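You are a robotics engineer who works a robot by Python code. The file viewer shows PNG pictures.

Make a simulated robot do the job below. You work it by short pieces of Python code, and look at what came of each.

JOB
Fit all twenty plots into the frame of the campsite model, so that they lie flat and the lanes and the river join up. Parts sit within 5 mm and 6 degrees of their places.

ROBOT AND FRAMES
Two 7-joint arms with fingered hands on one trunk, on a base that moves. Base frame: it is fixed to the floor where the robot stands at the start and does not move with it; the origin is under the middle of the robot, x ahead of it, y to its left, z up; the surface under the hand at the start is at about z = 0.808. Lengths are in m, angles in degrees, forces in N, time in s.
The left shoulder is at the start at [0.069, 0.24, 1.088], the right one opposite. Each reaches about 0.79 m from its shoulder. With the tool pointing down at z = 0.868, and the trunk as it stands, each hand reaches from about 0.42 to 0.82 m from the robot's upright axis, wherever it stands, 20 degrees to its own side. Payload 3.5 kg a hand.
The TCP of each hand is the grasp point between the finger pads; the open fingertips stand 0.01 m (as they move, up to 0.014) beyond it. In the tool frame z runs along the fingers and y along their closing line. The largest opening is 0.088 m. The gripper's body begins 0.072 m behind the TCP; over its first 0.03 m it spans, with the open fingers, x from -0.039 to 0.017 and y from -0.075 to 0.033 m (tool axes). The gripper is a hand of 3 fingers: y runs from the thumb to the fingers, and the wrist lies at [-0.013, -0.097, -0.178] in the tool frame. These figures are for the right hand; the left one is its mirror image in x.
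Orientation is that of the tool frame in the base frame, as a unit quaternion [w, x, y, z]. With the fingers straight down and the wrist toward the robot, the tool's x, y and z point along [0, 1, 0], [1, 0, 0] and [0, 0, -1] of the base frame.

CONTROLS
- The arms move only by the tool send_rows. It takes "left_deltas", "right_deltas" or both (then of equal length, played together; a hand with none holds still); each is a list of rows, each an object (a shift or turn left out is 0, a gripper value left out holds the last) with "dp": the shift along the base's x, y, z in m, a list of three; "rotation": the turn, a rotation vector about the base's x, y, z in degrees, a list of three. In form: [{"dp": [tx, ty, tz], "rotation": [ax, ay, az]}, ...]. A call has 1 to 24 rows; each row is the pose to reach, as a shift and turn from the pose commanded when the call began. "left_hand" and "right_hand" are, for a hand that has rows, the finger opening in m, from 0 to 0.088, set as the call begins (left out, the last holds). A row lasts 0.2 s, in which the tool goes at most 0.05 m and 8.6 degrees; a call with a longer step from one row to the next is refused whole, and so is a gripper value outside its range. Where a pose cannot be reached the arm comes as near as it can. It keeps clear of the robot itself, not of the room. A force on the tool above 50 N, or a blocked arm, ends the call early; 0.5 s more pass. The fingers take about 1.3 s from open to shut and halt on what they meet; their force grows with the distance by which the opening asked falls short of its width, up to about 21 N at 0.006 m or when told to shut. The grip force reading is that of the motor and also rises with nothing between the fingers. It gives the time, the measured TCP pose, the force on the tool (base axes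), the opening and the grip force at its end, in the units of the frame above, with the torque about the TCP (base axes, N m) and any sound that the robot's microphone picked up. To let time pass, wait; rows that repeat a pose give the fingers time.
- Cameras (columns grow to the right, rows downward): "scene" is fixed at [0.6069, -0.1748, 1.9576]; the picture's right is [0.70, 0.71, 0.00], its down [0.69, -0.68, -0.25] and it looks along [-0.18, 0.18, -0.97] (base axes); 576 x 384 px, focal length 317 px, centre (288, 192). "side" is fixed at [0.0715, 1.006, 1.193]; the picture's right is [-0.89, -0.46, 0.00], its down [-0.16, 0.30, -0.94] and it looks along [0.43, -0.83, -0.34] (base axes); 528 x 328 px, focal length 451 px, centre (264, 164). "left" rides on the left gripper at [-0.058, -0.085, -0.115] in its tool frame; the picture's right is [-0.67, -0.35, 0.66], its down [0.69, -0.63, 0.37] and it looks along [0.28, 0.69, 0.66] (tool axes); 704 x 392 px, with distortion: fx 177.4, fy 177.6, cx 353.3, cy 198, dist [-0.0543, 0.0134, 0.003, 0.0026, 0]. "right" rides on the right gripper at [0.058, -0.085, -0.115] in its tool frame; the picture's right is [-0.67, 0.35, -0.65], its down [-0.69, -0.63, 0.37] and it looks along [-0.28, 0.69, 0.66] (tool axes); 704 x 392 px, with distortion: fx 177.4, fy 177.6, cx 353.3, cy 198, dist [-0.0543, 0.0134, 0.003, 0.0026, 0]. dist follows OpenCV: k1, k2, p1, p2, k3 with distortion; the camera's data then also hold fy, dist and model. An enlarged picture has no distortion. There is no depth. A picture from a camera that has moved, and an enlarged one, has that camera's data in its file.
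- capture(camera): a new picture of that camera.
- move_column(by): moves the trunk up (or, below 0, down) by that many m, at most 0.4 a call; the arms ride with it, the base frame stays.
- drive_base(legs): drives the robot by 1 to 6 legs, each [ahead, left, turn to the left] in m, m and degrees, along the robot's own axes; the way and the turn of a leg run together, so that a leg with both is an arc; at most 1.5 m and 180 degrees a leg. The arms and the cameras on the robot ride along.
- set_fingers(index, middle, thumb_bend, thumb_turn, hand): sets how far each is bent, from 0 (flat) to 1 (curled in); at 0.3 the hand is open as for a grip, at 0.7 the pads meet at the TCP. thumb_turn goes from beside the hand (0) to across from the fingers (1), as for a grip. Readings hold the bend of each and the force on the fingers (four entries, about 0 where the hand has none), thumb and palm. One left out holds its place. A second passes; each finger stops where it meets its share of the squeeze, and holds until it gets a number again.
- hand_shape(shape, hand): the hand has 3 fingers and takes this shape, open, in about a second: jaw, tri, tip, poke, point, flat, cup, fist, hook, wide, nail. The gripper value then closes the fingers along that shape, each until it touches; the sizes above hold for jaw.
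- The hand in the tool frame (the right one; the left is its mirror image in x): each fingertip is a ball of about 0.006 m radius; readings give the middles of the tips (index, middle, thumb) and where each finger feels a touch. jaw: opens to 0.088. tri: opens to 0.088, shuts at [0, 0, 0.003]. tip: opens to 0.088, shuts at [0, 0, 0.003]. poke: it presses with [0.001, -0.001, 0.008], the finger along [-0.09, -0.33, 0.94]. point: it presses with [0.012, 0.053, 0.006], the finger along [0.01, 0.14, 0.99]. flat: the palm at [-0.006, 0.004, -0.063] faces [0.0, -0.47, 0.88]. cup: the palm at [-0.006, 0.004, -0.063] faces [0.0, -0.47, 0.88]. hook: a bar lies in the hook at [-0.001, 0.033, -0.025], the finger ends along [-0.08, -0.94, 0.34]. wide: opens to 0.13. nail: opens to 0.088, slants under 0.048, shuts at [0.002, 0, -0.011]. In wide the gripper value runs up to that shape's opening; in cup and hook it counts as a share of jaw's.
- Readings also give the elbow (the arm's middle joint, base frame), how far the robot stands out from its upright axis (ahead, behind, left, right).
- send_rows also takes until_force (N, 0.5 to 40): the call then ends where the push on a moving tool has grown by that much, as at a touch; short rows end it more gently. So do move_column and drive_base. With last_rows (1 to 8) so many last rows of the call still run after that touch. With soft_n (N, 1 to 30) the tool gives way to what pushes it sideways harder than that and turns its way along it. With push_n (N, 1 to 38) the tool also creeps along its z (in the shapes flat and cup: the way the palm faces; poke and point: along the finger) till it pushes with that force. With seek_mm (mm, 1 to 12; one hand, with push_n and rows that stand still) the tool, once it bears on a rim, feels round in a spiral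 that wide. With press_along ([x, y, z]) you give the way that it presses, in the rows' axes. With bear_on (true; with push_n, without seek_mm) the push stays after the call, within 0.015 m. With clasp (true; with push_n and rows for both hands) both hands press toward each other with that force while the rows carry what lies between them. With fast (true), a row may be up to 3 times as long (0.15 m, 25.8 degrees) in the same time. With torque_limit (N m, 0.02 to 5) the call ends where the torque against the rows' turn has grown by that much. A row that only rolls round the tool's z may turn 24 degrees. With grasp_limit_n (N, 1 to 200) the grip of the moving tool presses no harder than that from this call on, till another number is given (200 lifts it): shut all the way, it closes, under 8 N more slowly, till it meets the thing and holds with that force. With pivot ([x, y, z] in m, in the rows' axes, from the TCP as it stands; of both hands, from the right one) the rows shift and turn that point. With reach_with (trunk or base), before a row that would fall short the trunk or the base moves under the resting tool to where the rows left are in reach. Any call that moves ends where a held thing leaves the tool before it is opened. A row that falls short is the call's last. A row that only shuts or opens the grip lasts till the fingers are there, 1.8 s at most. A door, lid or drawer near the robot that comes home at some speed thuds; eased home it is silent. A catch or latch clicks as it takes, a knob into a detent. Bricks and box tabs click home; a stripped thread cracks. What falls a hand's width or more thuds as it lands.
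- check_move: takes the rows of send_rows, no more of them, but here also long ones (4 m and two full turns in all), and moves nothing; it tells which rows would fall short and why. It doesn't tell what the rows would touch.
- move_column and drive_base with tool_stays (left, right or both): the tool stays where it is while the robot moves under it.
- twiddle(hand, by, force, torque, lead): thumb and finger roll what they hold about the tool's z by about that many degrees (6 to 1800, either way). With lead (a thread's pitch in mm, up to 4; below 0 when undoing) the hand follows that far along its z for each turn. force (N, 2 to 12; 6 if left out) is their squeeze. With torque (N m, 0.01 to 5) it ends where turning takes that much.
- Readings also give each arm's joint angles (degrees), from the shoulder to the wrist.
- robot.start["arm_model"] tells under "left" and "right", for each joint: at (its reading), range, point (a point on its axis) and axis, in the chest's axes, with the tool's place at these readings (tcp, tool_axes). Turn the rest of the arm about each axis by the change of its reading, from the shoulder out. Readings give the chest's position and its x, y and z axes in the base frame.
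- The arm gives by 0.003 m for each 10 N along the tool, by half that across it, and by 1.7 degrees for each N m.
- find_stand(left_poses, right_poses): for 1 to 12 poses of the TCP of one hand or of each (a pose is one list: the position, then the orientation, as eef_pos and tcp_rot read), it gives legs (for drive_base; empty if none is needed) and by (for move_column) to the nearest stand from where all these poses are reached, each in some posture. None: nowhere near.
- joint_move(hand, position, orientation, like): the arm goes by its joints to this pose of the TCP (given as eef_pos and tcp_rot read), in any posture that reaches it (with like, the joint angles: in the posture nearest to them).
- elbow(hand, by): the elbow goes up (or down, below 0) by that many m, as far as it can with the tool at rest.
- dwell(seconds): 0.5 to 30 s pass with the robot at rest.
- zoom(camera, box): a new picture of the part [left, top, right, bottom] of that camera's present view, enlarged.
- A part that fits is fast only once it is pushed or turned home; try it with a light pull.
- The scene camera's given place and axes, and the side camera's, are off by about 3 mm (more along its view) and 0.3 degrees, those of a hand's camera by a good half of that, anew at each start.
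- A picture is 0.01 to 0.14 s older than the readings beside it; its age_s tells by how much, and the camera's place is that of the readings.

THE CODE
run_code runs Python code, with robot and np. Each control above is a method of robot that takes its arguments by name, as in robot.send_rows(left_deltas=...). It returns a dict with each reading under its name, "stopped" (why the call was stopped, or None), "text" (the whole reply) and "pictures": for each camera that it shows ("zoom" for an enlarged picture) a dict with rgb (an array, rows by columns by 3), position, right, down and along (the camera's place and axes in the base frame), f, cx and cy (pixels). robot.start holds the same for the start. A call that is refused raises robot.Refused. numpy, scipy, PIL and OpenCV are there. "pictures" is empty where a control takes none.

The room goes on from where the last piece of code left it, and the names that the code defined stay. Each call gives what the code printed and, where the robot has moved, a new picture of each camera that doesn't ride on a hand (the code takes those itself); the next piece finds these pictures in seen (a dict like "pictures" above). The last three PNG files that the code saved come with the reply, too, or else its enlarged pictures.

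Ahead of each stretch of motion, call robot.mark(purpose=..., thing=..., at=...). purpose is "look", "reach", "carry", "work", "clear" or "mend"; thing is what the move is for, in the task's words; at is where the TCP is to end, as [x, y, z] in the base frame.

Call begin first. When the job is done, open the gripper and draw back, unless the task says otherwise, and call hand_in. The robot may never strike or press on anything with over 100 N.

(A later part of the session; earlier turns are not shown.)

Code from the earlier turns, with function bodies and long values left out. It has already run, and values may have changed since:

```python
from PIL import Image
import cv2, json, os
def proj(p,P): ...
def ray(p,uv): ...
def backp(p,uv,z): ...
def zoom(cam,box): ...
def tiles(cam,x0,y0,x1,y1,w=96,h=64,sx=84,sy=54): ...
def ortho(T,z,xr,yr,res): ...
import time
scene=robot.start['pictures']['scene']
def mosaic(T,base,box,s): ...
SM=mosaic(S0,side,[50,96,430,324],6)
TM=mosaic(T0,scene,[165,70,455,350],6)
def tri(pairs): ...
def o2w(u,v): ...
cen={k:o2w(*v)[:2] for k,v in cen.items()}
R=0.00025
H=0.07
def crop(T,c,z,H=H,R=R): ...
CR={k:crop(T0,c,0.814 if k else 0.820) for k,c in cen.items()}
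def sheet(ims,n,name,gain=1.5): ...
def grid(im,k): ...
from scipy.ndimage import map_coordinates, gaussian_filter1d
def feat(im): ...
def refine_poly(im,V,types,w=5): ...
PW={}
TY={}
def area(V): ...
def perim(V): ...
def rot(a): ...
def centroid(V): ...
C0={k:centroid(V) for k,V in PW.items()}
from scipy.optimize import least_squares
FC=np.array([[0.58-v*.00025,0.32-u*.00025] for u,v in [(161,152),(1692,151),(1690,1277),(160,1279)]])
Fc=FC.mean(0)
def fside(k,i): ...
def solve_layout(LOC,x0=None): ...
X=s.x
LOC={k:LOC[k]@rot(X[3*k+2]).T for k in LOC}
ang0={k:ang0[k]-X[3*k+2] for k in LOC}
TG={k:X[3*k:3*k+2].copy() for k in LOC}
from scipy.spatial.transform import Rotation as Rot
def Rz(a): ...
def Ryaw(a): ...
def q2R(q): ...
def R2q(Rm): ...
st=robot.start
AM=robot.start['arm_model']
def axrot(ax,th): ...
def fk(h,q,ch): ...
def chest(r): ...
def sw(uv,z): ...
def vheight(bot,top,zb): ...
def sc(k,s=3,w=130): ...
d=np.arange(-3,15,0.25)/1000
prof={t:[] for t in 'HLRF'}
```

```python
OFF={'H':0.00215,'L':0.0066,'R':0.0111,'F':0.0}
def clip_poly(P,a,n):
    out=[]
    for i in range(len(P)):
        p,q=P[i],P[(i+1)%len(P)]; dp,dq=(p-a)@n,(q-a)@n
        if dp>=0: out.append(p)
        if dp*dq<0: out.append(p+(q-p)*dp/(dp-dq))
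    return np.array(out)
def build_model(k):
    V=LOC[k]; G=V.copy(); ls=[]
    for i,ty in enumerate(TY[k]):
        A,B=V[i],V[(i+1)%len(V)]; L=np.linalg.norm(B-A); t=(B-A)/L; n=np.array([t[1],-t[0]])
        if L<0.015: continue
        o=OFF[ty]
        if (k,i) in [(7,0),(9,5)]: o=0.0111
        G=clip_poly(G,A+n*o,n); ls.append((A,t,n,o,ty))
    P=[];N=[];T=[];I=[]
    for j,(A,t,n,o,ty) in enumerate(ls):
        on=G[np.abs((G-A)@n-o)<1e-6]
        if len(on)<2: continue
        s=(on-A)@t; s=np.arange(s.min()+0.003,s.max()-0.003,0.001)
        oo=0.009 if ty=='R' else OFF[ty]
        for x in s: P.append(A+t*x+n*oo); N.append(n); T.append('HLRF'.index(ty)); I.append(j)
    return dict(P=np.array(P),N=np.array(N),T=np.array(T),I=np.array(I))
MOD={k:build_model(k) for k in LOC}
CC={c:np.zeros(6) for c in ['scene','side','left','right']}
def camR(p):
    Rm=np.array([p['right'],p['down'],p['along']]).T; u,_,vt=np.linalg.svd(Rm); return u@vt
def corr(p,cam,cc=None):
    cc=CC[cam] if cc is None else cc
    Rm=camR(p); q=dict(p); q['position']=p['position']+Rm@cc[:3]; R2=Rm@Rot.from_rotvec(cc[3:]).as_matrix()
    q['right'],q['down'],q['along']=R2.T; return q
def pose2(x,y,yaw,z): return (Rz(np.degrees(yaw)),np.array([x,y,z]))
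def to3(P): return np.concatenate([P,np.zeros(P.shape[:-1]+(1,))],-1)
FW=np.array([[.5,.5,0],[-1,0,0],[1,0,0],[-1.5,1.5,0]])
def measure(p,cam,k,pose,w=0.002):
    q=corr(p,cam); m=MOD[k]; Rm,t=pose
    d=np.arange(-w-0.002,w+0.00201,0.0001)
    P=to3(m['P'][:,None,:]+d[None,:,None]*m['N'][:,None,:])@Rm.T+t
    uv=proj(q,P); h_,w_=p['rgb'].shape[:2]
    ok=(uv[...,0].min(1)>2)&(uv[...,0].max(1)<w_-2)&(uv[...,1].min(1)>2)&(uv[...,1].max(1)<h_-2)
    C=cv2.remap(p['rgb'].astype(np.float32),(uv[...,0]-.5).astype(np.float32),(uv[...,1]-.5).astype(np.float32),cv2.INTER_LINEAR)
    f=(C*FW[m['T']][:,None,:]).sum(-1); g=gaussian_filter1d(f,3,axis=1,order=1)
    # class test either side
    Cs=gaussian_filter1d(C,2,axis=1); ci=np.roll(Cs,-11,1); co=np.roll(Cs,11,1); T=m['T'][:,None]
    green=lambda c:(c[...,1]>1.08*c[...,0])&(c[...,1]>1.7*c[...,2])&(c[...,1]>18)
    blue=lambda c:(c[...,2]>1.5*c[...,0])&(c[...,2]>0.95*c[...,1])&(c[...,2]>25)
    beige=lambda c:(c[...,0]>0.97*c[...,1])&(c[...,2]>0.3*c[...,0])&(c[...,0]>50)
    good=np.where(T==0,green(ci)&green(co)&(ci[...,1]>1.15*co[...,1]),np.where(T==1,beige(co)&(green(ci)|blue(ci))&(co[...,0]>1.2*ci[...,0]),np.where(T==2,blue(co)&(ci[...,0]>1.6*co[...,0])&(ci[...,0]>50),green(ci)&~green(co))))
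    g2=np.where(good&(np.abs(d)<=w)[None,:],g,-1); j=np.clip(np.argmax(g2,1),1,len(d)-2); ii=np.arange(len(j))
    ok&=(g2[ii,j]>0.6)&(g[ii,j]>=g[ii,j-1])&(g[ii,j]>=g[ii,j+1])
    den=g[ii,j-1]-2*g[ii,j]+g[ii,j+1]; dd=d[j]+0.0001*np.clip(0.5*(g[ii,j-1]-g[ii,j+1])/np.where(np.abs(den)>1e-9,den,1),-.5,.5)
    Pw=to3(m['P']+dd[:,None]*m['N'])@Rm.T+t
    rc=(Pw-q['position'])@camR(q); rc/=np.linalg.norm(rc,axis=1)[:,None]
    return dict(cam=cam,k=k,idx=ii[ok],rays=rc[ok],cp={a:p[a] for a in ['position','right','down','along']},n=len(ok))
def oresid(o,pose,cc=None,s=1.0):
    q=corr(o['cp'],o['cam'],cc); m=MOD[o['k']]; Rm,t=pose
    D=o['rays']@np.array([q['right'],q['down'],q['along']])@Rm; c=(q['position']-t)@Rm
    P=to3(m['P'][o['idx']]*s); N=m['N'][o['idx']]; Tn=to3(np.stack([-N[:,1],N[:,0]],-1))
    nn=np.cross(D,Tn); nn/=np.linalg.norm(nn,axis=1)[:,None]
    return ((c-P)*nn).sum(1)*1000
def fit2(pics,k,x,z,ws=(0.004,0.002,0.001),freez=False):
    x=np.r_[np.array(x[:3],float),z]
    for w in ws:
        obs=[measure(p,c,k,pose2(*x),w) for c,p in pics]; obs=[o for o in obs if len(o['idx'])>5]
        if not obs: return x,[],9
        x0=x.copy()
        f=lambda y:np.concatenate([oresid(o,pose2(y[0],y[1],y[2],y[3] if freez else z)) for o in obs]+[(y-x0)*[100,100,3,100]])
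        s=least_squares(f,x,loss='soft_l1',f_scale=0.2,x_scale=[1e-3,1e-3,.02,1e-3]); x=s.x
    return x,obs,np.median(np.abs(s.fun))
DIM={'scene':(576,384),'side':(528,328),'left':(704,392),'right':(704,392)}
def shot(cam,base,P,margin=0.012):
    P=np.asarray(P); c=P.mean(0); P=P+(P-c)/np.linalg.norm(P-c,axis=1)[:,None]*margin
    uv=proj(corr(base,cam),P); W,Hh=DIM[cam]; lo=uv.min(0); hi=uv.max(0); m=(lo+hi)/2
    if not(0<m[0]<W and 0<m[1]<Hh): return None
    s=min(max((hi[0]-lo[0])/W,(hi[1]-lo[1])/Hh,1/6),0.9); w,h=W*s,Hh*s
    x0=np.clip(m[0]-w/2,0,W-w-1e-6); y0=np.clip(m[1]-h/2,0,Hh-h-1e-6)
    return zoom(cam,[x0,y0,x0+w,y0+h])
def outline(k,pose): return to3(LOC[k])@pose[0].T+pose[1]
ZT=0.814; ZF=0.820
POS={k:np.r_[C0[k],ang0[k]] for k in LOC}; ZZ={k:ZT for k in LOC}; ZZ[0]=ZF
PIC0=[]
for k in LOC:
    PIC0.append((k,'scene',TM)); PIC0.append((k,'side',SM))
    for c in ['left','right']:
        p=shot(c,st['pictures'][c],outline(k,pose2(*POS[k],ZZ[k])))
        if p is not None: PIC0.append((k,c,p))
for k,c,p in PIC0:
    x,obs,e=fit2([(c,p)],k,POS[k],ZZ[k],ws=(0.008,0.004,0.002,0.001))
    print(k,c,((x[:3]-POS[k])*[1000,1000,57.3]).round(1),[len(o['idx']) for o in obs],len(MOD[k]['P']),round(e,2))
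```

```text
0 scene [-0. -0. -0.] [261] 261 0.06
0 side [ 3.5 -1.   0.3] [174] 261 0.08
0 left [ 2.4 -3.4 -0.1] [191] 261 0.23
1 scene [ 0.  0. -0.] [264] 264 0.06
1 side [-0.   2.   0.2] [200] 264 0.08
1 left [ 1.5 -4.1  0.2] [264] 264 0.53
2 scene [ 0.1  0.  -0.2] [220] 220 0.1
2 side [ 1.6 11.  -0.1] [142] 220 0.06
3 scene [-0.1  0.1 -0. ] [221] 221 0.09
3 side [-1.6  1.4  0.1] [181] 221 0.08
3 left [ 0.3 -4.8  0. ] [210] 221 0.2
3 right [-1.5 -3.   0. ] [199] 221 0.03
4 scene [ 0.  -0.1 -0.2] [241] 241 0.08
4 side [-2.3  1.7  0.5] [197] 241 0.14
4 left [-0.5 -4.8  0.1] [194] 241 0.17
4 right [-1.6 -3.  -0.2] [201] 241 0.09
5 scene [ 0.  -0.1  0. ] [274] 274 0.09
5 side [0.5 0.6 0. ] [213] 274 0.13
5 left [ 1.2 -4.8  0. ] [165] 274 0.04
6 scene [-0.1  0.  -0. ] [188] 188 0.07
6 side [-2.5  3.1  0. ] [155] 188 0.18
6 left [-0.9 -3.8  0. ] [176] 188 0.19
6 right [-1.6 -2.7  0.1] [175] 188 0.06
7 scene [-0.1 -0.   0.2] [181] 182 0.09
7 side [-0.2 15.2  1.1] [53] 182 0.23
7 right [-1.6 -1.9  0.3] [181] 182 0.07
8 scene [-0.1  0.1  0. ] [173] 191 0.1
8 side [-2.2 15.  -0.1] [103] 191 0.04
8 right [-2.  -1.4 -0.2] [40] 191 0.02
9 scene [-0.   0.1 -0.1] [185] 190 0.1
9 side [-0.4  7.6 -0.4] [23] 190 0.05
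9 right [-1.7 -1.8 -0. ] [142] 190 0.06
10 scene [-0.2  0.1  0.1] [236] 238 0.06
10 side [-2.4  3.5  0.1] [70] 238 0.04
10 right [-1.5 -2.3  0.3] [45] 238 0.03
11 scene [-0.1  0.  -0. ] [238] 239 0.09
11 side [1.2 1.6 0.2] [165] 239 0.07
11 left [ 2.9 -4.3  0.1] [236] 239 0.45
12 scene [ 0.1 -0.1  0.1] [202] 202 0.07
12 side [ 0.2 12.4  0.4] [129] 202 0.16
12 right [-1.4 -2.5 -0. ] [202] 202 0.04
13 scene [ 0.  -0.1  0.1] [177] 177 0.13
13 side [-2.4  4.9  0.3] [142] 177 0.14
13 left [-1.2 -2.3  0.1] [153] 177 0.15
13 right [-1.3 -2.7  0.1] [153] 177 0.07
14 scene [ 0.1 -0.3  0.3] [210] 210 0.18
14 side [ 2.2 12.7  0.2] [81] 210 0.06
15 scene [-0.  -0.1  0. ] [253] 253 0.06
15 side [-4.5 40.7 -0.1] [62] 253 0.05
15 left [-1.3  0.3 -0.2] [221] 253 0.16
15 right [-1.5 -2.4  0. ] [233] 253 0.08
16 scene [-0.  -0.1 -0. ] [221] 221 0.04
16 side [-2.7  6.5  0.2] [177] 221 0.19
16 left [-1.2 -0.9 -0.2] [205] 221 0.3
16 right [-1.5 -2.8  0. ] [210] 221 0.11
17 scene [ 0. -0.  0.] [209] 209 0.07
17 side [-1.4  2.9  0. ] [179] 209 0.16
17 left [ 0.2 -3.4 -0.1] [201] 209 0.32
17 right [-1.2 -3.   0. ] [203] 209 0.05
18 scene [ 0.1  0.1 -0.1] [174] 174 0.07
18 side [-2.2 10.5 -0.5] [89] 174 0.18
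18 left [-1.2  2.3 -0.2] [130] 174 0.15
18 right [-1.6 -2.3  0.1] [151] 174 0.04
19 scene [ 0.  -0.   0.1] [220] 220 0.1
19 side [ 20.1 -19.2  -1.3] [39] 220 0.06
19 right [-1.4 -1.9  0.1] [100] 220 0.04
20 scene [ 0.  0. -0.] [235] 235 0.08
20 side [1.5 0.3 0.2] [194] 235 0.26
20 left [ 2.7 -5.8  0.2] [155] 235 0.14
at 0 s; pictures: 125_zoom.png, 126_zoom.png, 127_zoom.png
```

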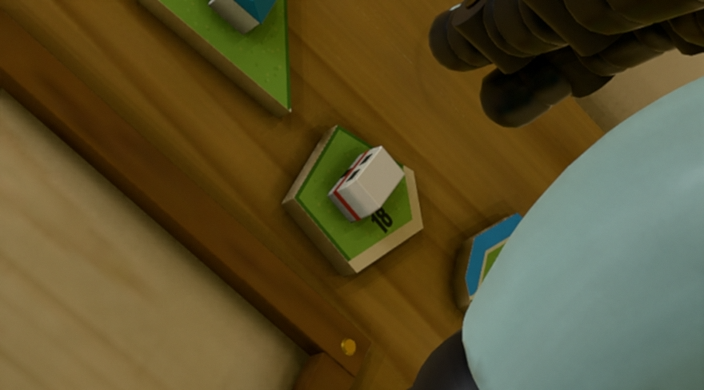

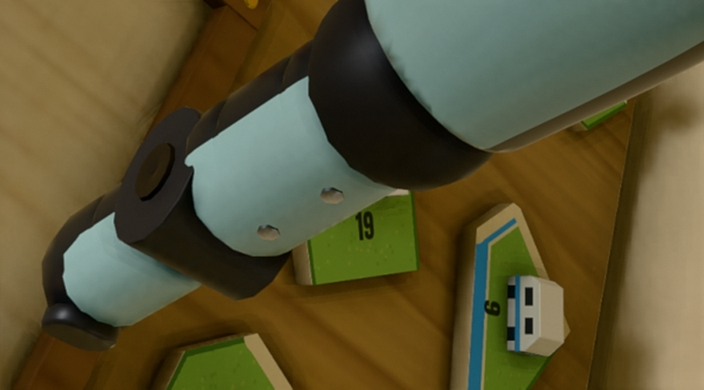

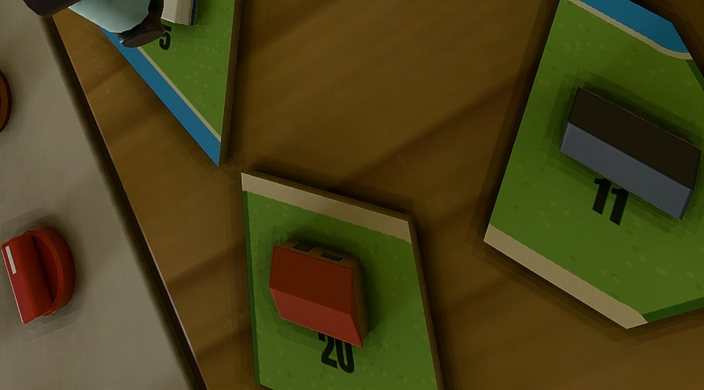

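```python
CAMS=['scene','side','left','right']
PRI={'scene':np.array([.003,.003,.005]+[np.radians(.3)]*3),'side':np.array([.003,.003,.005]+[np.radians(.3)]*3),'left':np.array([.0017,.0017,.003]+[np.radians(.17)]*3),'right':np.array([.0017,.0017,.003]+[np.radians(.17)]*3)}
# raw scene rays of the outlines, so they can be redone after calibration
RAWV={k:np.c_[PW[k],np.full(len(PW[k]),0.814 if k else 0.820)] for k in PW}
RAWUV={k:proj(scene,RAWV[k]) for k in PW}; FCUV=proj(scene,np.c_[FC,np.full(4,0.820)])
def redo_shapes():
    global LOC,TG,MOD,FC,Fc,X,FYAW
    q=corr(scene,'scene'); L2={}
    for k in PW:
        V=backp(q,RAWUV[k],ZT if k else ZF)[:,:2]; c=centroid(V); L2[k]=(V-c)@rot(-ang0[k]).T
    x0=X.copy(); x0[2:63:3]=0
    s=solve_layout(L2,x0); X=s.x
    for k in L2:
        LOC[k]=L2[k]@rot(X[3*k+2]).T; ang0[k]-=X[3*k+2]; TG[k]=X[3*k:3*k+2].copy()
    MOD={k:build_model(k) for k in LOC}
    FC=backp(q,FCUV,ZF)[:,:2]; Fc=FC.mean(0); e=(FC[0]-FC[1])+(FC[3]-FC[2]); FYAW=np.arctan2(-e[0],e[1])
    print('layout',(X[63:]*1000).round(2),np.sqrt(np.mean(s.fun**2)).round(3),'frame',Fc.round(4),np.degrees(FYAW).round(2),(np.linalg.norm(FC-np.roll(FC,1,0),axis=1)*1000).round(2))
def bundle(obs):
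    global ZT,ZF
    keys=sorted(set(o['k'] for o in obs))
    x0=np.r_[np.concatenate([CC[c] for c in CAMS]),ZT,ZF,1.0,np.concatenate([POS[k] for k in keys])]
    def f(x):
        r=[]
        for o in obs:
            i=27+3*keys.index(o['k']); j=6*CAMS.index(o['cam'])
            r.append(oresid(o,pose2(*x[i:i+3],x[24] if o['k'] else x[25]),x[j:j+6],x[26])/0.15*0.25)
        return np.concatenate(r+[x[6*j:6*j+6]/PRI[c] for j,c in enumerate(CAMS)])
    s=least_squares(f,x0,loss='soft_l1',f_scale=1.0,x_scale='jac',max_nfev=15); x=s.x
    for j,c in enumerate(CAMS): CC[c]=x[6*j:6*j+6]; print(c,(CC[c][:3]*1000).round(2),np.degrees(CC[c][3:]).round(3))
    ZT,ZF=x[24:26]
    for i,k in enumerate(keys): POS[k]=x[27+3*i:30+3*i]; ZZ[k]=ZT if k else ZF
    cov=np.linalg.inv(s.jac.T@s.jac)
    print('ZT,ZF,s',x[24:27].round(5),'med',np.median(np.abs(s.fun))*0.6,'sd',(np.sqrt(np.diag(cov))[[24,27,28]]*1000).round(2))
def thin(o,n=3): o=dict(o); o['idx']=o['idx'][::n]; o['rays']=o['rays'][::n]; return o
obs=[]
for k,c,p in PIC0:
    if c=='side' and k in (7,9,10,15,19,8,14): continue
    x,ob,e=fit2([(c,p)],k,POS[k],ZZ[k],ws=(0.008,0.004,0.002,0.001))
    if ob and len(ob[0]['idx'])>90: obs.append(thin(ob[0]))
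t=time.time(); bundle(obs); print(time.time()-t)
for it in range(2):
    redo_shapes()
    obs=[thin(o) for o in [measure(p,c,k,pose2(*POS[k],ZZ[k]),0.0012) for k,c,p in PIC0] if len(o['idx'])>30]
    bundle(obs)
```

```text
scene [-0.96 -0.15  3.79] [-0.146 -0.06  -0.002]
side [ 1.03 -0.12  0.42] [ 0.09   0.146 -0.014]
left [-1.15 -0.65 -1.94] [-0.119  0.236 -0.018]
right [-0.73  0.03  2.84] [-0.024  0.042 -0.035]
ZT,ZF,s [0.81218 0.82039 0.99598] med 0.07401360192636763 sd [2.17 1.51 1.25]
12.325249671936035
layout [  0.91 140.17 190.11] 0.089 frame [0.4019 0.0846] 0.05 [280.36 380.95 280.35 380.6 ]
scene [-0.62 -0.9   2.94] [-0.209 -0.083 -0.006]
side [ 0.79 -0.19  0.21] [ 0.072  0.152 -0.034]
left [-0.8  -0.76 -1.76] [-0.117  0.22  -0.029]
right [-0.67  0.05  3.09] [-0.038  0.059 -0.046]
ZT,ZF,s [0.8117  0.81987 0.99998] med 0.07345317281550606 sd [2.16 1.51 1.22]
layout [  0.84 140.19 190.12] 0.09 frame [0.4022 0.0842] 0.05 [280.57 381.27 280.65 380.87]
scene [-0.41 -1.14  2.64] [-0.227 -0.096 -0.004]
side [ 0.77 -0.18  0.18] [ 0.072  0.154 -0.034]
left [-0.69 -0.79 -1.74] [-0.112  0.216 -0.032]
right [-0.64  0.07  3.1 ] [-0.044  0.066 -0.048]
ZT,ZF,s [0.81161 0.8198  0.99935] med 0.0738660631133814 sd [2.17 1.52 1.22]
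at 0 s; pictures: none, as the robot has not moved
```

```python
def baxrot(ax,th):
    K=np.array([[0,-ax[2],ax[1]],[ax[2],0,-ax[0]],[-ax[1],ax[0],0]]); return np.eye(3)+np.sin(th)[:,None,None]*K+(1-np.cos(th))[:,None,None]*(K@K)
def bfk(h,Q):
    m=AM[h]; n=len(Q); Rm=np.tile(np.eye(3),(n,1,1)); t=np.zeros((n,3)); pts=[];axs=[]
    for i in range(7):
        pts.append(Rm@m['P'][i]+t); axs.append(Rm@m['A'][i])
        Ri=baxrot(m['A'][i],np.radians(Q[:,i]-m['at'][i])); t=t+np.einsum('nij,nj->ni',Rm,m['P'][i]-Ri@m['P'][i]); Rm=Rm@Ri
    return Rm@np.array(m['tcp'])+t, Rm@np.array(m['tool_axes']).T, np.stack(pts,1), np.stack(axs,1)
LIM=np.array(AM['left']['range']); MID=LIM.mean(1); HALF=(LIM[:,1]-LIM[:,0])/2
def bik(h,P,Rt,Q,iters=40,null=0.0):
    Q=Q.copy()
    for it in range(iters):
        p,Rm,pts,axs=bfk(h,Q)
        e=np.c_[P-p,0.2*Rot.from_matrix(Rt@Rm.transpose(0,2,1)).as_rotvec()]
        J=np.concatenate([np.cross(axs,p[:,None]-pts),0.2*axs],2).transpose(0,2,1)
        Jp=J.transpose(0,2,1)@np.linalg.inv(J@J.transpose(0,2,1)+1e-4*np.eye(6))
        dq=np.einsum('nij,nj->ni',Jp,e)
        if null and it<iters-4:
            z=-null*((Q-MID)/HALF)**5*(100/HALF); dq+=z-np.einsum('nij,nj->ni',Jp@J,z)
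        dq*=np.minimum(1,0.4/np.maximum(np.abs(dq).max(1),1e-9))[:,None]
        Q=np.clip(Q+np.degrees(dq),LIM[:,0],LIM[:,1])
    p,Rm,pts,axs=bfk(h,Q)
    err=np.linalg.norm(P-p,axis=1)+0.2*np.linalg.norm(Rot.from_matrix(Rt@Rm.transpose(0,2,1)).as_rotvec(),axis=1)
    return Q,err,pts
ch0=chest(st)
def stand(bx,by,hd,dz): return (Rz(hd)@ch0[0]+[bx,by,dz],Rz(hd)@ch0[1])
rng=np.random.default_rng(0)
def sols(h,ch,p,yaw,n=60,null=0):
    P=np.tile(ch[1].T@(np.array(p)-ch[0]),(n,1)); Rt=np.tile(ch[1].T@Ryaw(yaw),(n,1,1))
    Q,err,pts=bik(h,P,Rt,rng.uniform(LIM[:,0],LIM[:,1],(n,7)),null=null); ok=err<0.002
    return Q[ok],pts[ok]@ch[1].T+ch[0]
ch=stand(-0.05,0.08,0,0.12)
for p,yaw in [((0.4,0.1,0.825),0),((0.3,0,0.825),0),((0.4,0.38,0.825),68),((0.65,0.38,0.825),-88)]:
    Q,pts=sols('left',ch,p,yaw,200); o=np.lexsort((Q[:,0],Q[:,5]>0)); print(p,yaw,len(Q))
    for i in o[::max(1,len(o)//12)]: print('  ',Q[i].round().astype(int),pts[i,3].round(2),int((HALF-np.abs(Q[i]-MID)).min()))
```

```text
(0.4, 0.1, 0.825) 0 86
   [ 10 -23 -19 105  -8 -87  39] [0.04 0.19 0.93] 0
   [ 10 -23 -19 105  -8 -87  39] [0.04 0.19 0.93] 0
   [ 11 -21 -20 105  -6 -88  41] [0.04 0.2  0.93] 1
   [ 17  -9 -28 105   5 -97  58] [0.07 0.26 0.92] 14
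   [  30   10  -43  106   24 -107   86] [0.14 0.34 0.93] 33
   [  53   27  -69  107   45 -107  117] [0.25 0.39 1.01] 36
   [  92   28 -110  107   57  -86  148] [0.34 0.34 1.17] 24
   [ 119    8 -139  106   56  -59  172] [0.33 0.21 1.27] 0
   [ 12 -18 -22 105 123  91 172] [0.05 0.21 0.93] 0
   [ 13 -17 -22 105 123  91 172] [0.05 0.22 0.92] 0
   [  35   15  -49  106  141  109 -155] [0.17 0.36 0.94] 16
   [ 104   21 -123  107 -164   75  -64] [0.35 0.29 1.22] 0
   [ 114   13 -134  106 -158   64  -48] [0.34 0.24 1.26] 5
(0.3, 0, 0.825) 0 83
   [ -1 -23 -45 102 -20 -92  61] [-0.02  0.18  0.94] 0
   [  5 -18 -47 103 -13 -99  70] [0.   0.21 0.93] 4
   [  10  -14  -50  103   -6 -104   77] [0.03 0.22 0.92] 8
   [  20   -7  -55  103    7 -114   92] [0.07 0.25 0.92] 16
   [  45    6  -73  104   42 -129  130] [0.2  0.3  0.96] 29
   [  57    9  -81  104   53 -128  143] [0.25 0.3  1.  ] 28
   [  75   10  -95  104   65 -120  157] [0.3  0.27 1.07] 14
   [ 104    1 -116  104   74  -93  171] [0.32 0.19 1.19] 1
   [  47    7  -73  104  130  129 -141] [0.21 0.3  0.96] 29
   [  76   10  -95  104  164  119 -103] [0.3  0.27 1.07] 0
   [ 102    2 -114  104 -164   95  -67] [0.32 0.2  1.18] 0
   [ 102    2 -114  104 -164   95  -67] [0.32 0.2  1.18] 0
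   [ 102    2 -114  104 -164   95  -67] [0.32 0.2  1.18] 0
   [ 121   -9 -127  103 -144   72  -43] [0.28 0.13 1.25] 13
(0.4, 0.38, 0.825) 68 77
   [  17    2   -1  110   10 -125  107] [0.08 0.32 0.91] 24
   [  19  -14   13  110  -12 -109   85] [0.08 0.24 0.92] 8
   [  21  -20   18  110  -19 -102   78] [0.09 0.22 0.93] 2
   [ 22 -23  21 110 -22 -99  74] [0.09 0.2  0.94] 0
   [  24   32  -25  110   55 -145  153] [0.12 0.46 0.96] 18
   [  37   51  -47  111   73 -138  172] [0.17 0.52 1.03] 0
   [  18   10   -7  110  104  133 -158] [0.09 0.36 0.91] 13
   [  30   42  -35  111  132  144 -129] [0.15 0.5  0.99] 20
   [ 48  57 -63 111 164 129 -95] [0.21 0.53 1.08] 0
   [  81   60 -106  112 -164  103  -59] [0.28 0.51 1.18] 0
   [  81   60 -106  112 -164  102  -59] [0.28 0.5  1.18] 0
   [  96   54 -125  111 -151   88  -44] [0.31 0.47 1.23] 12
   [ 105   47 -138  111 -143   76  -33] [0.32 0.43 1.26] 8
(0.65, 0.38, 0.825) -88 0
at 0 s; pictures: none, as the robot has not moved
```

```python
ZT,ZF=0.812,0.820
UP={k:np.degrees(POS[k][2]) for k in POS}
TW={k:Fc+rot(FYAW)@TG[k] for k in TG}
SEED=np.array([[10,-15,-20,100,0,-90,45],[30,10,-43,100,24,-107,86],[53,27,-69,100,45,-107,117],[92,28,-110,90,57,-86,140],[30,45,-20,90,70,-100,80],[40,10,0,60,0,-70,40],[60,20,-40,50,40,-70,60]],float)
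def margins(h,ch,poses,wall=True):
    n=len(SEED); P=np.repeat((np.array([p[:3] for p in poses])-ch[0])@ch[1],n,0); Rt=np.repeat(np.array([ch[1].T@Ryaw(p[3]) for p in poses]),n,0)
    Q,err,pts=bik(h,P,Rt,np.tile(SEED,(len(poses),1)),iters=25)
    W=pts@ch[1].T+ch[0]
    mj=(HALF-np.abs(Q-MID)); mj[:,3]=np.minimum(mj[:,3],Q[:,3]-15); m=np.minimum(mj.min(1),30)
    m=np.minimum(m,(W[:,3,2]-0.90)*500)
    if wall: m=np.minimum(m,(W[:,3:,1].min(1)+0.428-0.065)*400)
    # trunk: forearm and wrist keep off a vertical capsule
    for s in (0,.5,1):
        c=pts[:,3]*(1-s)+pts[:,5]*s; m=np.minimum(m,(np.hypot(c[:,0]/0.9,c[:,1]/1.1)-0.2)*400)
    m=np.where((err<0.002)&(Q[:,5]<-15),m,-50).reshape(-1,n)
    return m.max(1),Q.reshape(-1,n,7)[np.arange(len(poses)),m.argmax(1)]
ROUND=[7,8,10,12,16,17]
def options(k): return [-90,-60,-30,0,30,60,90] if k in ROUND else [0,-90,90]
def table(h,ch,ks):
    poses=[];key=[]
    for k in ks:
        for o in options(k):
            poses+=[(*POS[k][:2],0.823,(UP[k]+o+180)%360-180),(*TW[k],0.832,o)]; key.append((k,o))
    m,_=margins(h,ch,poses); m=m.reshape(-1,2).min(1)
    for i,(k,o) in enumerate(key):
        y=np.radians(UP[k]+o)
        if POS[k][1]-0.17*np.sin(y)-0.05<-0.42 or abs(UP[k]+o)>135: m[i]=-60
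    return dict(zip(key,m))
t=time.time(); res={}
for bx in (-0.08,-0.04,0):
  for by in (0.0,0.06,0.12,0.18):
    for hd in (-15,0):
      for dz in (0.1,0.17,0.24):
        ch=stand(bx,by,hd,dz); res[(bx,by,hd,dz)]={h:table(h,ch,range(1,21)) for h in ('left','right')}
print(time.time()-t)
def best(r,k,hs=('left','right'),only0=False):
    return max((v-(0 if (o==0 or k in ROUND) else 5),h,o) for h in hs for (kk,o),v in r[h].items() if kk==k and (not only0 or o==0 or k in ROUND))
sc_=sorted(((sorted(best(r,k)[0] for k in range(1,21)),s) for s,r in res.items()),key=lambda x:-sum(x[0][:3]))
for v,s in sc_[:8]: print(s,np.round(v))
r=res[sc_[0][1]]
for k in range(1,21): print(k,round(UP[k]),{h:[int(r[h][(k,o)]) for o in options(k)] for h in r})
```

```text
44.40766882896423
(0, 0.0, -15, 0.1) [-6. -4.  0.  4.  5.  7.  9.  9. 11. 11. 14. 16. 17. 17. 21. 24. 25. 26.
 30. 30.]
(0, 0.12, 0, 0.1) [-50.  -1.   6.   9.  10.  11.  12.  12.  16.  16.  17.  17.  19.  19.
  22.  23.  25.  28.  30.  30.]
(0, 0.12, -15, 0.1) [-50.  -1.   3.   5.   7.  10.  10.  11.  12.  12.  14.  14.  19.  21.
  22.  25.  30.  30.  30.  30.]
(0, 0.06, 0, 0.1) [-50.  -2.  -1.   3.   3.   6.   6.   9.  11.  12.  14.  17.  18.  20.
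  20.  21.  22.  27.  30.  30.]
(0, 0.0, 0, 0.1) [-50.  -4.  -2.  -1.   3.   4.   7.   9.  12.  13.  14.  14.  15.  16.
  17.  20.  22.  22.  25.  30.]
(0, 0.18, 0, 0.1) [-50.  -5.  -1.   7.   8.   9.  13.  14.  14.  15.  17.  18.  19.  23.
  24.  25.  25.  30.  30.  30.]
(0, 0.18, -15, 0.1) [-50.  -5.  -1.   3.   6.   6.  11.  12.  12.  18.  19.  19.  20.  20.
  23.  26.  27.  30.  30.  30.]
(0, 0.06, -15, 0.1) [-50. -50.   1.   3.   3.   5.   6.  10.  10.  11.  13.  14.  15.  19.
  20.  26.  27.  29.  30.  30.]
1 68 {'left': [16, 25, -60], 'right': [-50, -50, -60]}
2 73 {'left': [-50, 21, -60], 'right': [-50, -50, -60]}
3 -73 {'left': [25, -60, 3], 'right': [-50, -60, -50]}
4 -4 {'left': [30, -50, 0], 'right': [-50, -50, -50]}
5 -45 {'left': [30, 19, -50], 'right': [-50, -50, -50]}
6 -88 {'left': [-50, -60, 0], 'right': [-50, -60, -50]}
7 72 {'left': [8, -50, -60, -60, -60, -60, -60], 'right': [-50, -50, -60, -60, -60, -60, -60]}
8 -10 {'left': [-50, -50, -50, -50, -60, -60, -60], 'right': [-50, -50, -50, 11, -60, -60, -60]}
9 -70 {'left': [-50, -60, -60], 'right': [23, -60, -60]}
10 30 {'left': [-50, -3, -50, -50, -50, -60, -50], 'right': [-50, 8, 26, 6, -50, -60, -50]}
11 -60 {'left': [4, -60, -4], 'right': [-50, -60, -50]}
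12 80 {'left': [16, 8, -50, -50, -50, -60, -60], 'right': [-50, -50, -50, -50, 0, -60, -60]}
13 -66 {'left': [-6, -60, -26], 'right': [-50, -60, -50]}
14 -90 {'left': [14, -60, -50], 'right': [-5, -60, 0]}
15 -86 {'left': [16, -60, -50], 'right': [-50, -60, -50]}
16 -40 {'left': [-50, -50, -50, -50, -50, 0, -29], 'right': [-50, -50, -50, -50, -50, -50, -50]}
17 -16 {'left': [3, -50, -50, -18, -2, -14, -50], 'right': [-50, -50, -50, -50, -50, -50, -50]}
18 83 {'left': [-50, 12, -60], 'right': [-50, -50, -60]}
19 34 {'left': [4, 8, -50], 'right': [8, -50, -3]}
20 -32 {'left': [0, 15, -50], 'right': [-50, -50, -50]}
at 0 s; pictures: none, as the robot has not moved
```

```python
cur=st
def probe(h,p,yaw):
    p0=np.array(cur[h+'_eef_pos']); Rc=q2R(cur[h+'_tcp_rot'])
    rv=np.degrees(Rot.from_matrix(Ryaw(yaw)@Rc.T).as_rotvec())
    tx=robot.check_move(**{h+'_deltas':[{'dp':list(np.array(p)-p0),'rotation':list(rv)}]})['text'].split('\n')[0]
    return tx
t=time.time()
for dz in (0.0,0.1,0.2):
  for yaw in (0,60):
    print('dz',dz,'yaw',yaw)
    for y in (0.1,-0.05,-0.2,-0.35):
        row=''
        for x in (0.26,0.30,0.34,0.38,0.42):
            tx=probe('right',(x,y,0.83-dz),yaw)
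            m,_=margins('right',ch0,[(x,y,0.83-dz,yaw)],wall=False) 
            row+=('OK ' if 'every row' in tx else 'ap ' if 'another posture' in tx else '-- ')+('b' if 'body' in tx else ' ')+' | '
        print('  ',y,row)
print(time.time()-t)
a=zoom('side',[380,120,528,260]); Image.fromarray(a['rgb']).save('a.png')
b=zoom('scene',[110,10,330,250]); Image.fromarray(b['rgb']).save('b.png')
```

```text
dz 0.0 yaw 0
   0.1 OK   | OK   | OK   | OK   | OK   | 
   -0.05 --   | -- b | OK   | OK   | OK   | 
   -0.2 --   | --   | --   | ap   | ap   | 
   -0.35 --   | --   | ap   | ap   | ap   | 
dz 0.0 yaw 60
   0.1 OK   | OK   | OK   | OK   | OK   | 
   -0.05 --   | --   | OK   | OK   | OK   | 
   -0.2 --   | --   | ap   | OK   | OK   | 
   -0.35 ap   | ap   | ap   | ap   | ap   | 
dz 0.1 yaw 0
   0.1 OK   | OK   | OK   | OK   | OK   | 
   -0.05 ap b | ap b | ap b | OK   | OK   | 
   -0.2 --   | --   | ap   | ap   | ap   | 
   -0.35 ap   | ap   | ap   | ap   | ap   | 
dz 0.1 yaw 60
   0.1 ap   | ap   | ap   | OK   | OK   | 
   -0.05 ap   | ap   | ap   | OK   | OK   | 
   -0.2 ap   | ap   | ap   | OK   | OK   | 
   -0.35 ap   | ap   | ap   | ap   | OK   | 
dz 0.2 yaw 0
   0.1 ap b | OK   | OK   | OK   | OK   | 
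   -0.05 ap b | ap b | ap b | ap b | ap   | 
   -0.2 ap   | ap b | ap   | ap   | ap   | 
   -0.35 ap   | ap   | ap   | ap   | ap   | 
dz 0.2 yaw 60
   0.1 ap   | ap   | ap   | ap   | ap   | 
   -0.05 ap   | ap   | ap   | ap   | ap   | 
   -0.2 ap   | ap   | ap   | ap   | OK   | 
   -0.35 ap   | ap   | ap   | ap   | OK   | 
20.705787420272827
at 0 s; pictures: scene, side, a.png, b.png
```

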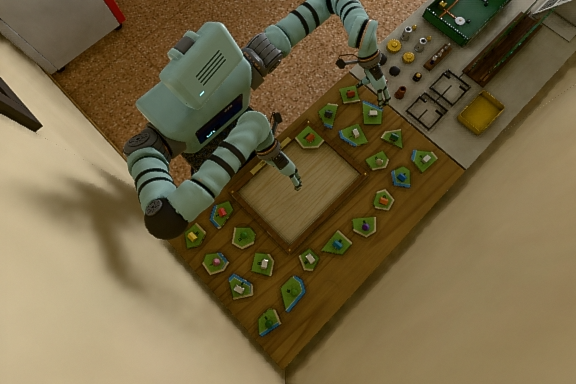

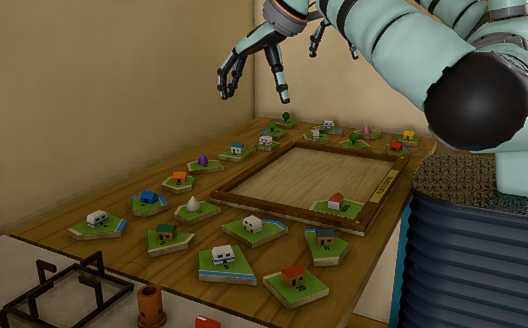

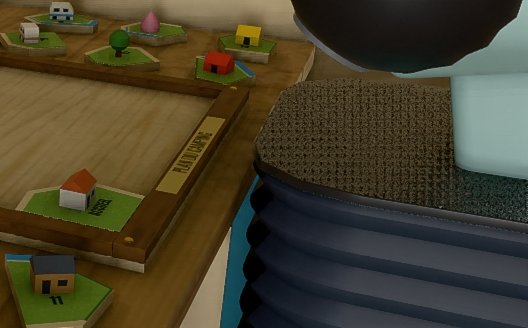

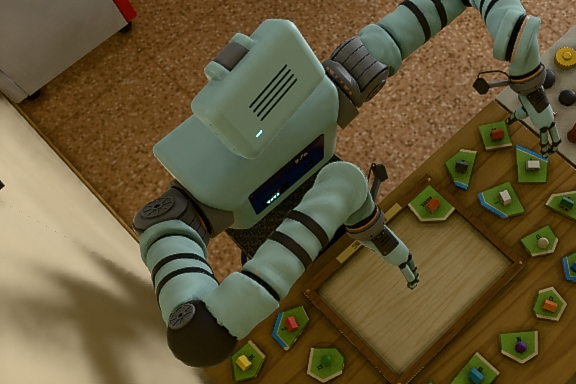

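```python
def margins(h,ch,poses,wall=True):
    n=len(SEED); P=np.repeat((np.array([p[:3] for p in poses])-ch[0])@ch[1],n,0); Rt=np.repeat(np.array([ch[1].T@Ryaw(p[3]) for p in poses]),n,0)
    Q,err,pts=bik(h,P,Rt,np.tile(SEED,(len(poses),1)),iters=22)
    W=pts@ch[1].T+ch[0]
    mj=(HALF-np.abs(Q-MID)); mj[:,3]=np.minimum(mj[:,3],Q[:,3]-15); m=np.minimum(mj.min(1),30)
    m=np.minimum(m,(W[:,3,2]-np.where(W[:,3,0]>0.14,0.90,0.5))*500)
    if wall: m=np.minimum(m,(W[:,3:,1].min(1)+0.428-0.065)*400)
    for s in (0,.5,1):
        c=pts[:,3]*(1-s)+pts[:,5]*s; m=np.minimum(m,(np.hypot(c[:,0]/0.8,c[:,1]/1.1)-0.185)*400)
    m=np.where((err<0.002)&(Q[:,5]<-15),m,-50).reshape(-1,n)
    return m.max(1),Q.reshape(-1,n,7)[np.arange(len(poses)),m.argmax(1)]
def table2(h,ch,ks):
    poses=[];key=[]
    for k in ks:
        for o in options(k):
            zz=0.017 if k in (8,10,12) else 0
            poses+=[(*POS[k][:2],0.823+zz,(UP[k]+o+180)%360-180),(*TW[k],0.832+zz,o)]; key.append((k,o))
    m,_=margins(h,ch,poses); m=m.reshape(-1,2)
    for i,(k,o) in enumerate(key):
        y=np.radians(UP[k]+o)
        if POS[k][1]-0.12*np.sin(y)-0.055<-0.42 or abs(UP[k]+o)>135: m[i]=-60
    return dict(zip(key,m))
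t=time.time(); res={}
DZ=(0.0,0.06,0.12,0.18)
for bx in (-0.15,-0.10,-0.05,0):
  for by in (0.0,0.07,0.14,0.21):
      for dz in DZ:
        ch=stand(bx,by,0,dz); res[(bx,by,dz)]={'left':table2('left',ch,[1,3,4,5,6,11,13,16,17,20,15,18,12,2,19]),'right':table2('right',ch,[2,7,8,9,10,12,14,15,18,19,16,13])}
print(time.time()-t)
def bestk(s,k,hs=('left','right')):
    return max([(-99,'',0)]+[(int(v.min()-(0 if (o==0 or k in ROUND) else 4)),h,o) for h in hs for (kk,o),v in res[s][h].items() if kk==k])
B={s:np.array([bestk(s,k)[0] for k in range(1,21)]) for s in res}
for k in range(1,21): print(k,round(UP[k]),[(s,bestk(s,k)) for s in sorted(res,key=lambda s:-B[s][k-1])[:3]])
import itertools
for n in (2,3):
    sc_=sorted(((np.sort(np.max([B[s] for s in c],0)),c) for c in itertools.combinations(res,n)),key=lambda x:-x[0][:4].sum())
    for v,c in sc_[:4]: print(c,v)
```

```text
23.706244230270386
1 68 [((-0.15, 0.0, 0.06), (30, 'left', 0)), ((-0.15, 0.0, 0.12), (30, 'left', 0)), ((-0.15, 0.0, 0.18), (30, 'left', 0))]
2 73 [((-0.15, 0.21, 0.0), (26, 'right', 0)), ((-0.15, 0.21, 0.06), (26, 'right', 0)), ((-0.15, 0.21, 0.12), (26, 'right', 0))]
3 -73 [((-0.1, 0.21, 0.0), (30, 'left', 0)), ((-0.05, 0.07, 0.0), (30, 'left', 0)), ((-0.05, 0.14, 0.0), (30, 'left', 0))]
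4 -4 [((-0.05, 0.14, 0.0), (30, 'left', 0)), ((0, 0.0, 0.0), (30, 'left', 0)), ((0, 0.07, 0.0), (30, 'left', 0))]
5 -45 [((-0.15, 0.0, 0.0), (30, 'left', 0)), ((-0.1, 0.0, 0.0), (30, 'left', 0)), ((-0.1, 0.0, 0.06), (30, 'left', 0))]
6 -88 [((0, 0.21, 0.0), (17, 'left', 0)), ((0, 0.0, 0.18), (12, 'left', 90)), ((-0.05, 0.0, 0.12), (7, 'left', 90))]
7 72 [((-0.15, 0.21, 0.12), (6, 'right', -90)), ((-0.15, 0.21, 0.06), (5, 'right', -90)), ((-0.1, 0.21, 0.12), (5, 'right', -90))]
8 -10 [((0, 0.07, 0.18), (24, 'right', -30)), ((0, 0.14, 0.12), (23, 'right', -30)), ((0, 0.0, 0.18), (21, 'right', -30))]
9 -70 [((-0.15, 0.0, 0.06), (30, 'right', 0)), ((-0.15, 0.07, 0.0), (30, 'right', 0)), ((-0.15, 0.07, 0.06), (30, 'right', 0))]
10 30 [((-0.05, 0.07, 0.12), (30, 'right', -30)), ((0, 0.0, 0.18), (30, 'right', 0)), ((0, 0.07, 0.18), (30, 'right', -30))]
11 -60 [((-0.15, 0.0, 0.0), (30, 'left', 0)), ((-0.15, 0.0, 0.06), (30, 'left', 0)), ((-0.15, 0.0, 0.12), (30, 'left', 0))]
12 80 [((-0.15, 0.21, 0.12), (30, 'right', -30)), ((-0.15, 0.21, 0.18), (30, 'right', -30)), ((-0.1, 0.14, 0.12), (30, 'right', 30))]
13 -66 [((0, 0.14, 0.06), (19, 'left', 0)), ((0, 0.21, 0.06), (13, 'right', 90)), ((0, 0.07, 0.06), (11, 'left', 0))]
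14 -90 [((-0.15, 0.07, 0.18), (30, 'right', 0)), ((-0.15, 0.14, 0.12), (30, 'right', 0)), ((-0.15, 0.14, 0.18), (30, 'right', 0))]
15 -86 [((-0.05, 0.14, 0.06), (26, 'right', 90)), ((-0.05, 0.21, 0.0), (26, 'right', 90)), ((-0.05, 0.21, 0.06), (26, 'right', 90))]
16 -40 [((0, 0.0, 0.18), (18, 'left', 60)), ((0, 0.14, 0.06), (16, 'right', 90)), ((0, 0.14, 0.12), (16, 'right', 60))]
17 -16 [((-0.15, 0.07, 0.06), (30, 'left', 0)), ((-0.15, 0.14, 0.0), (30, 'left', -30)), ((-0.15, 0.14, 0.12), (30, 'left', 0))]
18 83 [((0, 0.0, 0.12), (21, 'right', 0)), ((0, 0.07, 0.12), (21, 'right', 0)), ((0, 0.0, 0.06), (16, 'right', 0))]
19 34 [((-0.15, 0.0, 0.12), (30, 'right', 0)), ((-0.15, 0.07, 0.12), (30, 'right', 0)), ((-0.1, 0.07, 0.18), (30, 'right', 0))]
20 -32 [((-0.15, 0.0, 0.12), (30, 'left', 0)), ((-0.15, 0.0, 0.18), (30, 'left', 0)), ((-0.1, 0.0, 0.12), (30, 'left', 0))]
((0, 0.0, 0.18), (0, 0.14, 0.12)) [-1  6 12 13 14 16 18 19 21 23 25 25 26 28 30 30 30 30 30 30]
((0, 0.0, 0.18), (0, 0.14, 0.06)) [-3  5 12 14 16 17 18 19 20 21 21 25 25 26 29 30 30 30 30 30]
((0, 0.07, 0.12), (0, 0.21, 0.0)) [-1  8 10 11 13 14 15 15 17 21 22 22 23 24 24 25 27 27 30 30]
((0, 0.0, 0.12), (0, 0.21, 0.06)) [-1  4 10 13 13 14 14 14 15 15 18 21 21 22 25 26 28 30 30 30]
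((-0.05, 0.21, 0.18), (0, 0.0, 0.18), (0, 0.14, 0.06)) [ 5  7 12 18 18 19 20 21 25 26 28 29 29 30 30 30 30 30 30 30]
((-0.05, 0.21, 0.18), (0, 0.07, 0.12), (0, 0.21, 0.0)) [ 5  8 14 15 17 18 21 22 23 24 25 25 26 27 28 29 30 30 30 30]
((-0.15, 0.21, 0.12), (0, 0.0, 0.12), (0, 0.21, 0.0)) [ 6  8 13 14 14 17 17 18 21 21 21 22 26 27 28 30 30 30 30 30]
((-0.15, 0.21, 0.12), (0, 0.07, 0.12), (0, 0.21, 0.0)) [ 6  8 13 14 15 17 21 22 22 23 24 25 26 27 27 30 30 30 30 30]
at 0 s; pictures: none, as the robot has not moved
```

```python
def chk(h,wps,off=(0,0,0),r=None):
    r=cur if r is None else r
    p0=np.array(r[h+'_eef_pos']); Rc=q2R(r[h+'_tcp_rot']); rows=[]
    for w in wps:
        rv=np.degrees(Rot.from_matrix(Ryaw(w[3])@Rc.T).as_rotvec())
        rows.append({'dp':[float(v) for v in np.array(w[:3])-off-p0],'rotation':[float(v) for v in rv]})
    tx=robot.check_move(**{h+'_deltas':rows})['text'].split('\n')[0]
    return 'OK' if 'every row' in tx else tx.split('short: ')[1].split('; with reach')[0][:110]
def route(k,o):
    a=(UP[k]+o+180)%360-180; zz=0.017 if k in (8,10,12) else 0
    return [(*POS[k][:2],0.89+zz,a),(*POS[k][:2],0.822+zz,a),(*POS[k][:2],0.89+zz,a),(*TW[k],0.89+zz,o),(*TW[k],0.83+zz,o)]
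off=np.array([0,0.14,0.09])
r=res[(0,0.14,0.06)]; r2=res[(0,0.14,0.12)]
for h,ks_ in [('right',[2,7,8,9,10,12,14,15,18,19,16,13]),('left',[1,3,4,5,6,11,13,16,17,20])]:
  for k in ks_:
    for o in options(k):
        if r[h][(k,o)][0]==-60: continue
        if k in ROUND and max(r[h][(k,o)].min(),r2[h][(k,o)].min())<-20 and k!=7: continue
        print(h,k,o,r[h][(k,o)].round(),r2[h][(k,o)].round(),chk(h,route(k,o),off))
```

```text
right 2 0 [18. 30.] [14. 30.] row 1, 2, 3, 4 (row 1: joint 4 at its end (1 is at the shoulder); short by 0.352 m and 55.0 degrees; another p
right 2 -90 [-50. -50.] [  5. -50.] row 1, 2, 3, 4 (row 1: joint 4 at its end (1 is at the shoulder); short by 0.338 m and 12.0 degrees; another p
right 7 -90 [ 15. -50.] [ 15. -50.] row 1, 2, 3, 4 (row 1: joint 4, 5 at its end (1 is at the shoulder); short by 0.376 m and 11.0 degrees; anothe
right 7 -60 [-1. -4.] [-1.  5.] row 1, 2, 3, 4, 5 (row 1: joint 1, 3, 4 at its end (1 is at the shoulder); short by 0.376 m and 8.0 degrees; a
right 8 -60 [25.  1.] [ 2. 11.] OK
right 8 -30 [24. 16.] [24. 23.] OK
right 8 0 [11. 12.] [11. 20.] row 5 (row 5: joint 5 at its end (1 is at the shoulder); short by 0.024 m and 0.0 degrees; another posture of 
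right 9 0 [21. 24.] [30. 30.] OK
right 10 -90 [30. -5.] [30.  4.] OK
right 10 -60 [ 30. -19.] [30. 18.] OK
right 10 -30 [30. 14.] [30. 22.] OK
right 10 0 [30. 11.] [30. 19.] row 1, 2, 3, 4, 5 (row 1: joint 7 at its end (1 is at the shoulder); short by 0.092 m and 6.0 degrees; another
right 10 30 [12. 15.] [-50.  22.] row 1, 2, 3, 4 (row 1: joint 7 at its end (1 is at the shoulder); short by 0.199 m and 23.0 degrees; another p
right 12 -30 [27.  5.] [30. 11.] row 1, 2, 3, 4, 5 (row 1: joint 4, 5, 7 at its end (1 is at the shoulder); short by 0.234 m and 26.0 degrees; 
right 12 0 [20. 14.] [20. 30.] row 1, 2, 3, 4, 5 (row 1: joint 7 at its end (1 is at the shoulder); short by 0.164 m and 30.0 degrees; anothe
right 12 30 [15. 19.] [18. 26.] row 1, 2, 3, 4, 5 (row 1: joint 7 at its end (1 is at the shoulder); short by 0.225 m and 56.0 degrees; anothe
right 14 0 [8. 4.] [17. 12.] row 1, 2, 3, 4, 5 (row 1: joint 4, 5 at its end (1 is at the shoulder); short by 0.403 m and 63.0 degrees; ano
right 14 90 [11. 20.] [11. 29.] row 1, 2, 3, 4, 5 (row 1: joint 4 at its end (1 is at the shoulder); short by 0.439 m and 0.0 degrees; another
right 15 0 [-50.   2.] [-50.  11.] row 1, 2, 3, 4, 5 (row 1: the arm is stretched; short by 0.004 m and 1.0 degrees; another posture of the arm r
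right 15 90 [30. 24.] [30. 30.] row 4, 5 (row 4: joint 3, 5 at its end (1 is at the shoulder); short by 0.041 m and 12.0 degrees; another post
right 18 0 [30.  6.] [15. 13.] row 1, 2, 3, 4, 5 (row 1: joint 7 at its end (1 is at the shoulder); short by 0.179 m and 34.0 degrees; anothe
right 18 -90 [ 30. -50.] [ 30. -50.] OK
right 19 0 [  8. -50.] [30.  4.] row 1, 2, 3, 4, 5 (row 1: joint 3, 7 at its end (1 is at the shoulder); short by 0.025 m and 3.0 degrees; the 
right 19 -90 [ 24. -50.] [ 30. -16.] OK
right 19 90 [24.  8.] [24. 16.] row 1, 2, 3, 4 (row 1: joint 7 at its end (1 is at the shoulder); short by 0.276 m and 71.0 degrees; another p
right 16 30 [27.  8.] [ 5. 16.] row 4, 5 (row 4: joint 5 at its end (1 is at the shoulder); short by 0.077 m and 8.0 degrees; another posture 
right 16 60 [30.  8.] [18. 16.] row 4, 5 (row 4: joint 5 at its end (1 is at the shoulder); short by 0.074 m and 7.0 degrees; another posture 
right 16 90 [18. 16.] [-50.  23.] row 1, 2, 3, 4 (row 1: joint 7 at its end (1 is at the shoulder); short by 0.057 m and 7.0 degrees; another po
right 13 0 [-50.  14.] [-50.  22.] row 1, 2, 3, 4 (row 1: the arm would meet the robot's body; short by 0.105 m and 17.0 degrees; another posture
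right 13 90 [-50.  21.] [-50.  29.] row 2, 3 (row 2: joint 7 at its end (1 is at the shoulder); short by 0.045 m and 0.0 degrees; another posture 
left 1 0 [16. 30.] [22. 30.] row 1, 2, 3, 4, 5 (row 1: joint 2, 7 at its end (1 is at the shoulder); short by 0.068 m and 16.0 degrees; ano
left 1 -90 [13. 30.] [21. 30.] OK
left 3 0 [30. 30.] [30. 30.] OK
left 3 90 [ 30. -50.] [ 30. -50.] row 4, 5 (row 4: the arm would meet the robot's body; short by 0.131 m and 25.0 degrees; another posture of th
left 4 0 [30. 30.] [30. 25.] OK
left 4 -90 [-50.  30.] [-50.  30.] row 1, 2, 3, 4 (row 1: the arm is stretched; short by 0.044 m and 11.0 degrees; another posture of the arm rea
left 4 90 [ 19. -50.] [-50. -50.] row 4, 5 (row 4: the arm would meet the robot's body; short by 0.219 m and 1.0 degrees; no clear posture reach
left 5 0 [29. 13.] [30.  6.] OK
left 5 -90 [18. 23.] [28. 12.] OK
left 5 90 [ 13. -50.] [ 21. -50.] row 4, 5 (row 4: the arm would meet the robot's body; short by 0.395 m and 31.0 degrees; no clear posture reac
left 6 0 [-50.  23.] [-50.  30.] row 2, 3 (row 2: the arm is stretched; short by 0.057 m and 0.0 degrees; another posture of the arm reaches th
left 6 90 [ 30. -50.] [ 30. -50.] row 4, 5 (row 4: the arm would meet the robot's body; short by 0.082 m and 26.0 degrees; another posture of th
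left 11 0 [ 2. 12.] [11. 19.] row 1, 2, 3, 4, 5 (row 1: joint 1, 4 at its end (1 is at the shoulder); short by 0.128 m and 23.0 degrees; ano
left 11 90 [-50. -50.] [3. 0.] row 1, 2, 3, 4, 5 (row 1: joint 4 at its end (1 is at the shoulder); short by 0.231 m and 21.0 degrees; anothe
left 13 0 [28. 20.] [ 7. 28.] OK
left 13 90 [ 30. -50.] [ 30. -50.] row 4, 5 (row 4: the arm would meet the robot's body; short by 0.174 m and 33.0 degrees; another posture of th
left 16 0 [26. 10.] [ 0. 17.] OK
left 16 30 [30.  2.] [18.  9.] row 4, 5 (row 4: the arm would meet the robot's body; short by 0.083 m and 9.0 degrees; another posture of the
left 17 -90 [30. 21.] [30. 29.] OK
left 17 -60 [30. 15.] [30. 23.] OK
left 17 -30 [30. 17.] [30. 24.] OK
left 17 0 [30. 13.] [30. 19.] row 4 (row 4: the arm would meet the robot's body; short by 0.012 m and 1.0 degrees; another posture of the ar
left 17 30 [30. -5.] [30.  6.] row 4, 5 (row 4: the arm would meet the robot's body; short by 0.134 m and 6.0 degrees; the last pose is in re
left 20 0 [10.  8.] [17.  5.] row 4, 5 (row 4: joint 1, 4 at its end (1 is at the shoulder); short by 0.526 m and 30.0 degrees; no clear pos
left 20 -90 [27. 30.] [30. 27.] OK
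left 20 90 [-50. -50.] [  6. -50.] row 1, 2, 3, 4, 5 (row 1: joint 1, 4 at its end (1 is at the shoulder); short by 0.174 m and 35.0 degrees; no
at 0 s; pictures: scene, side
```

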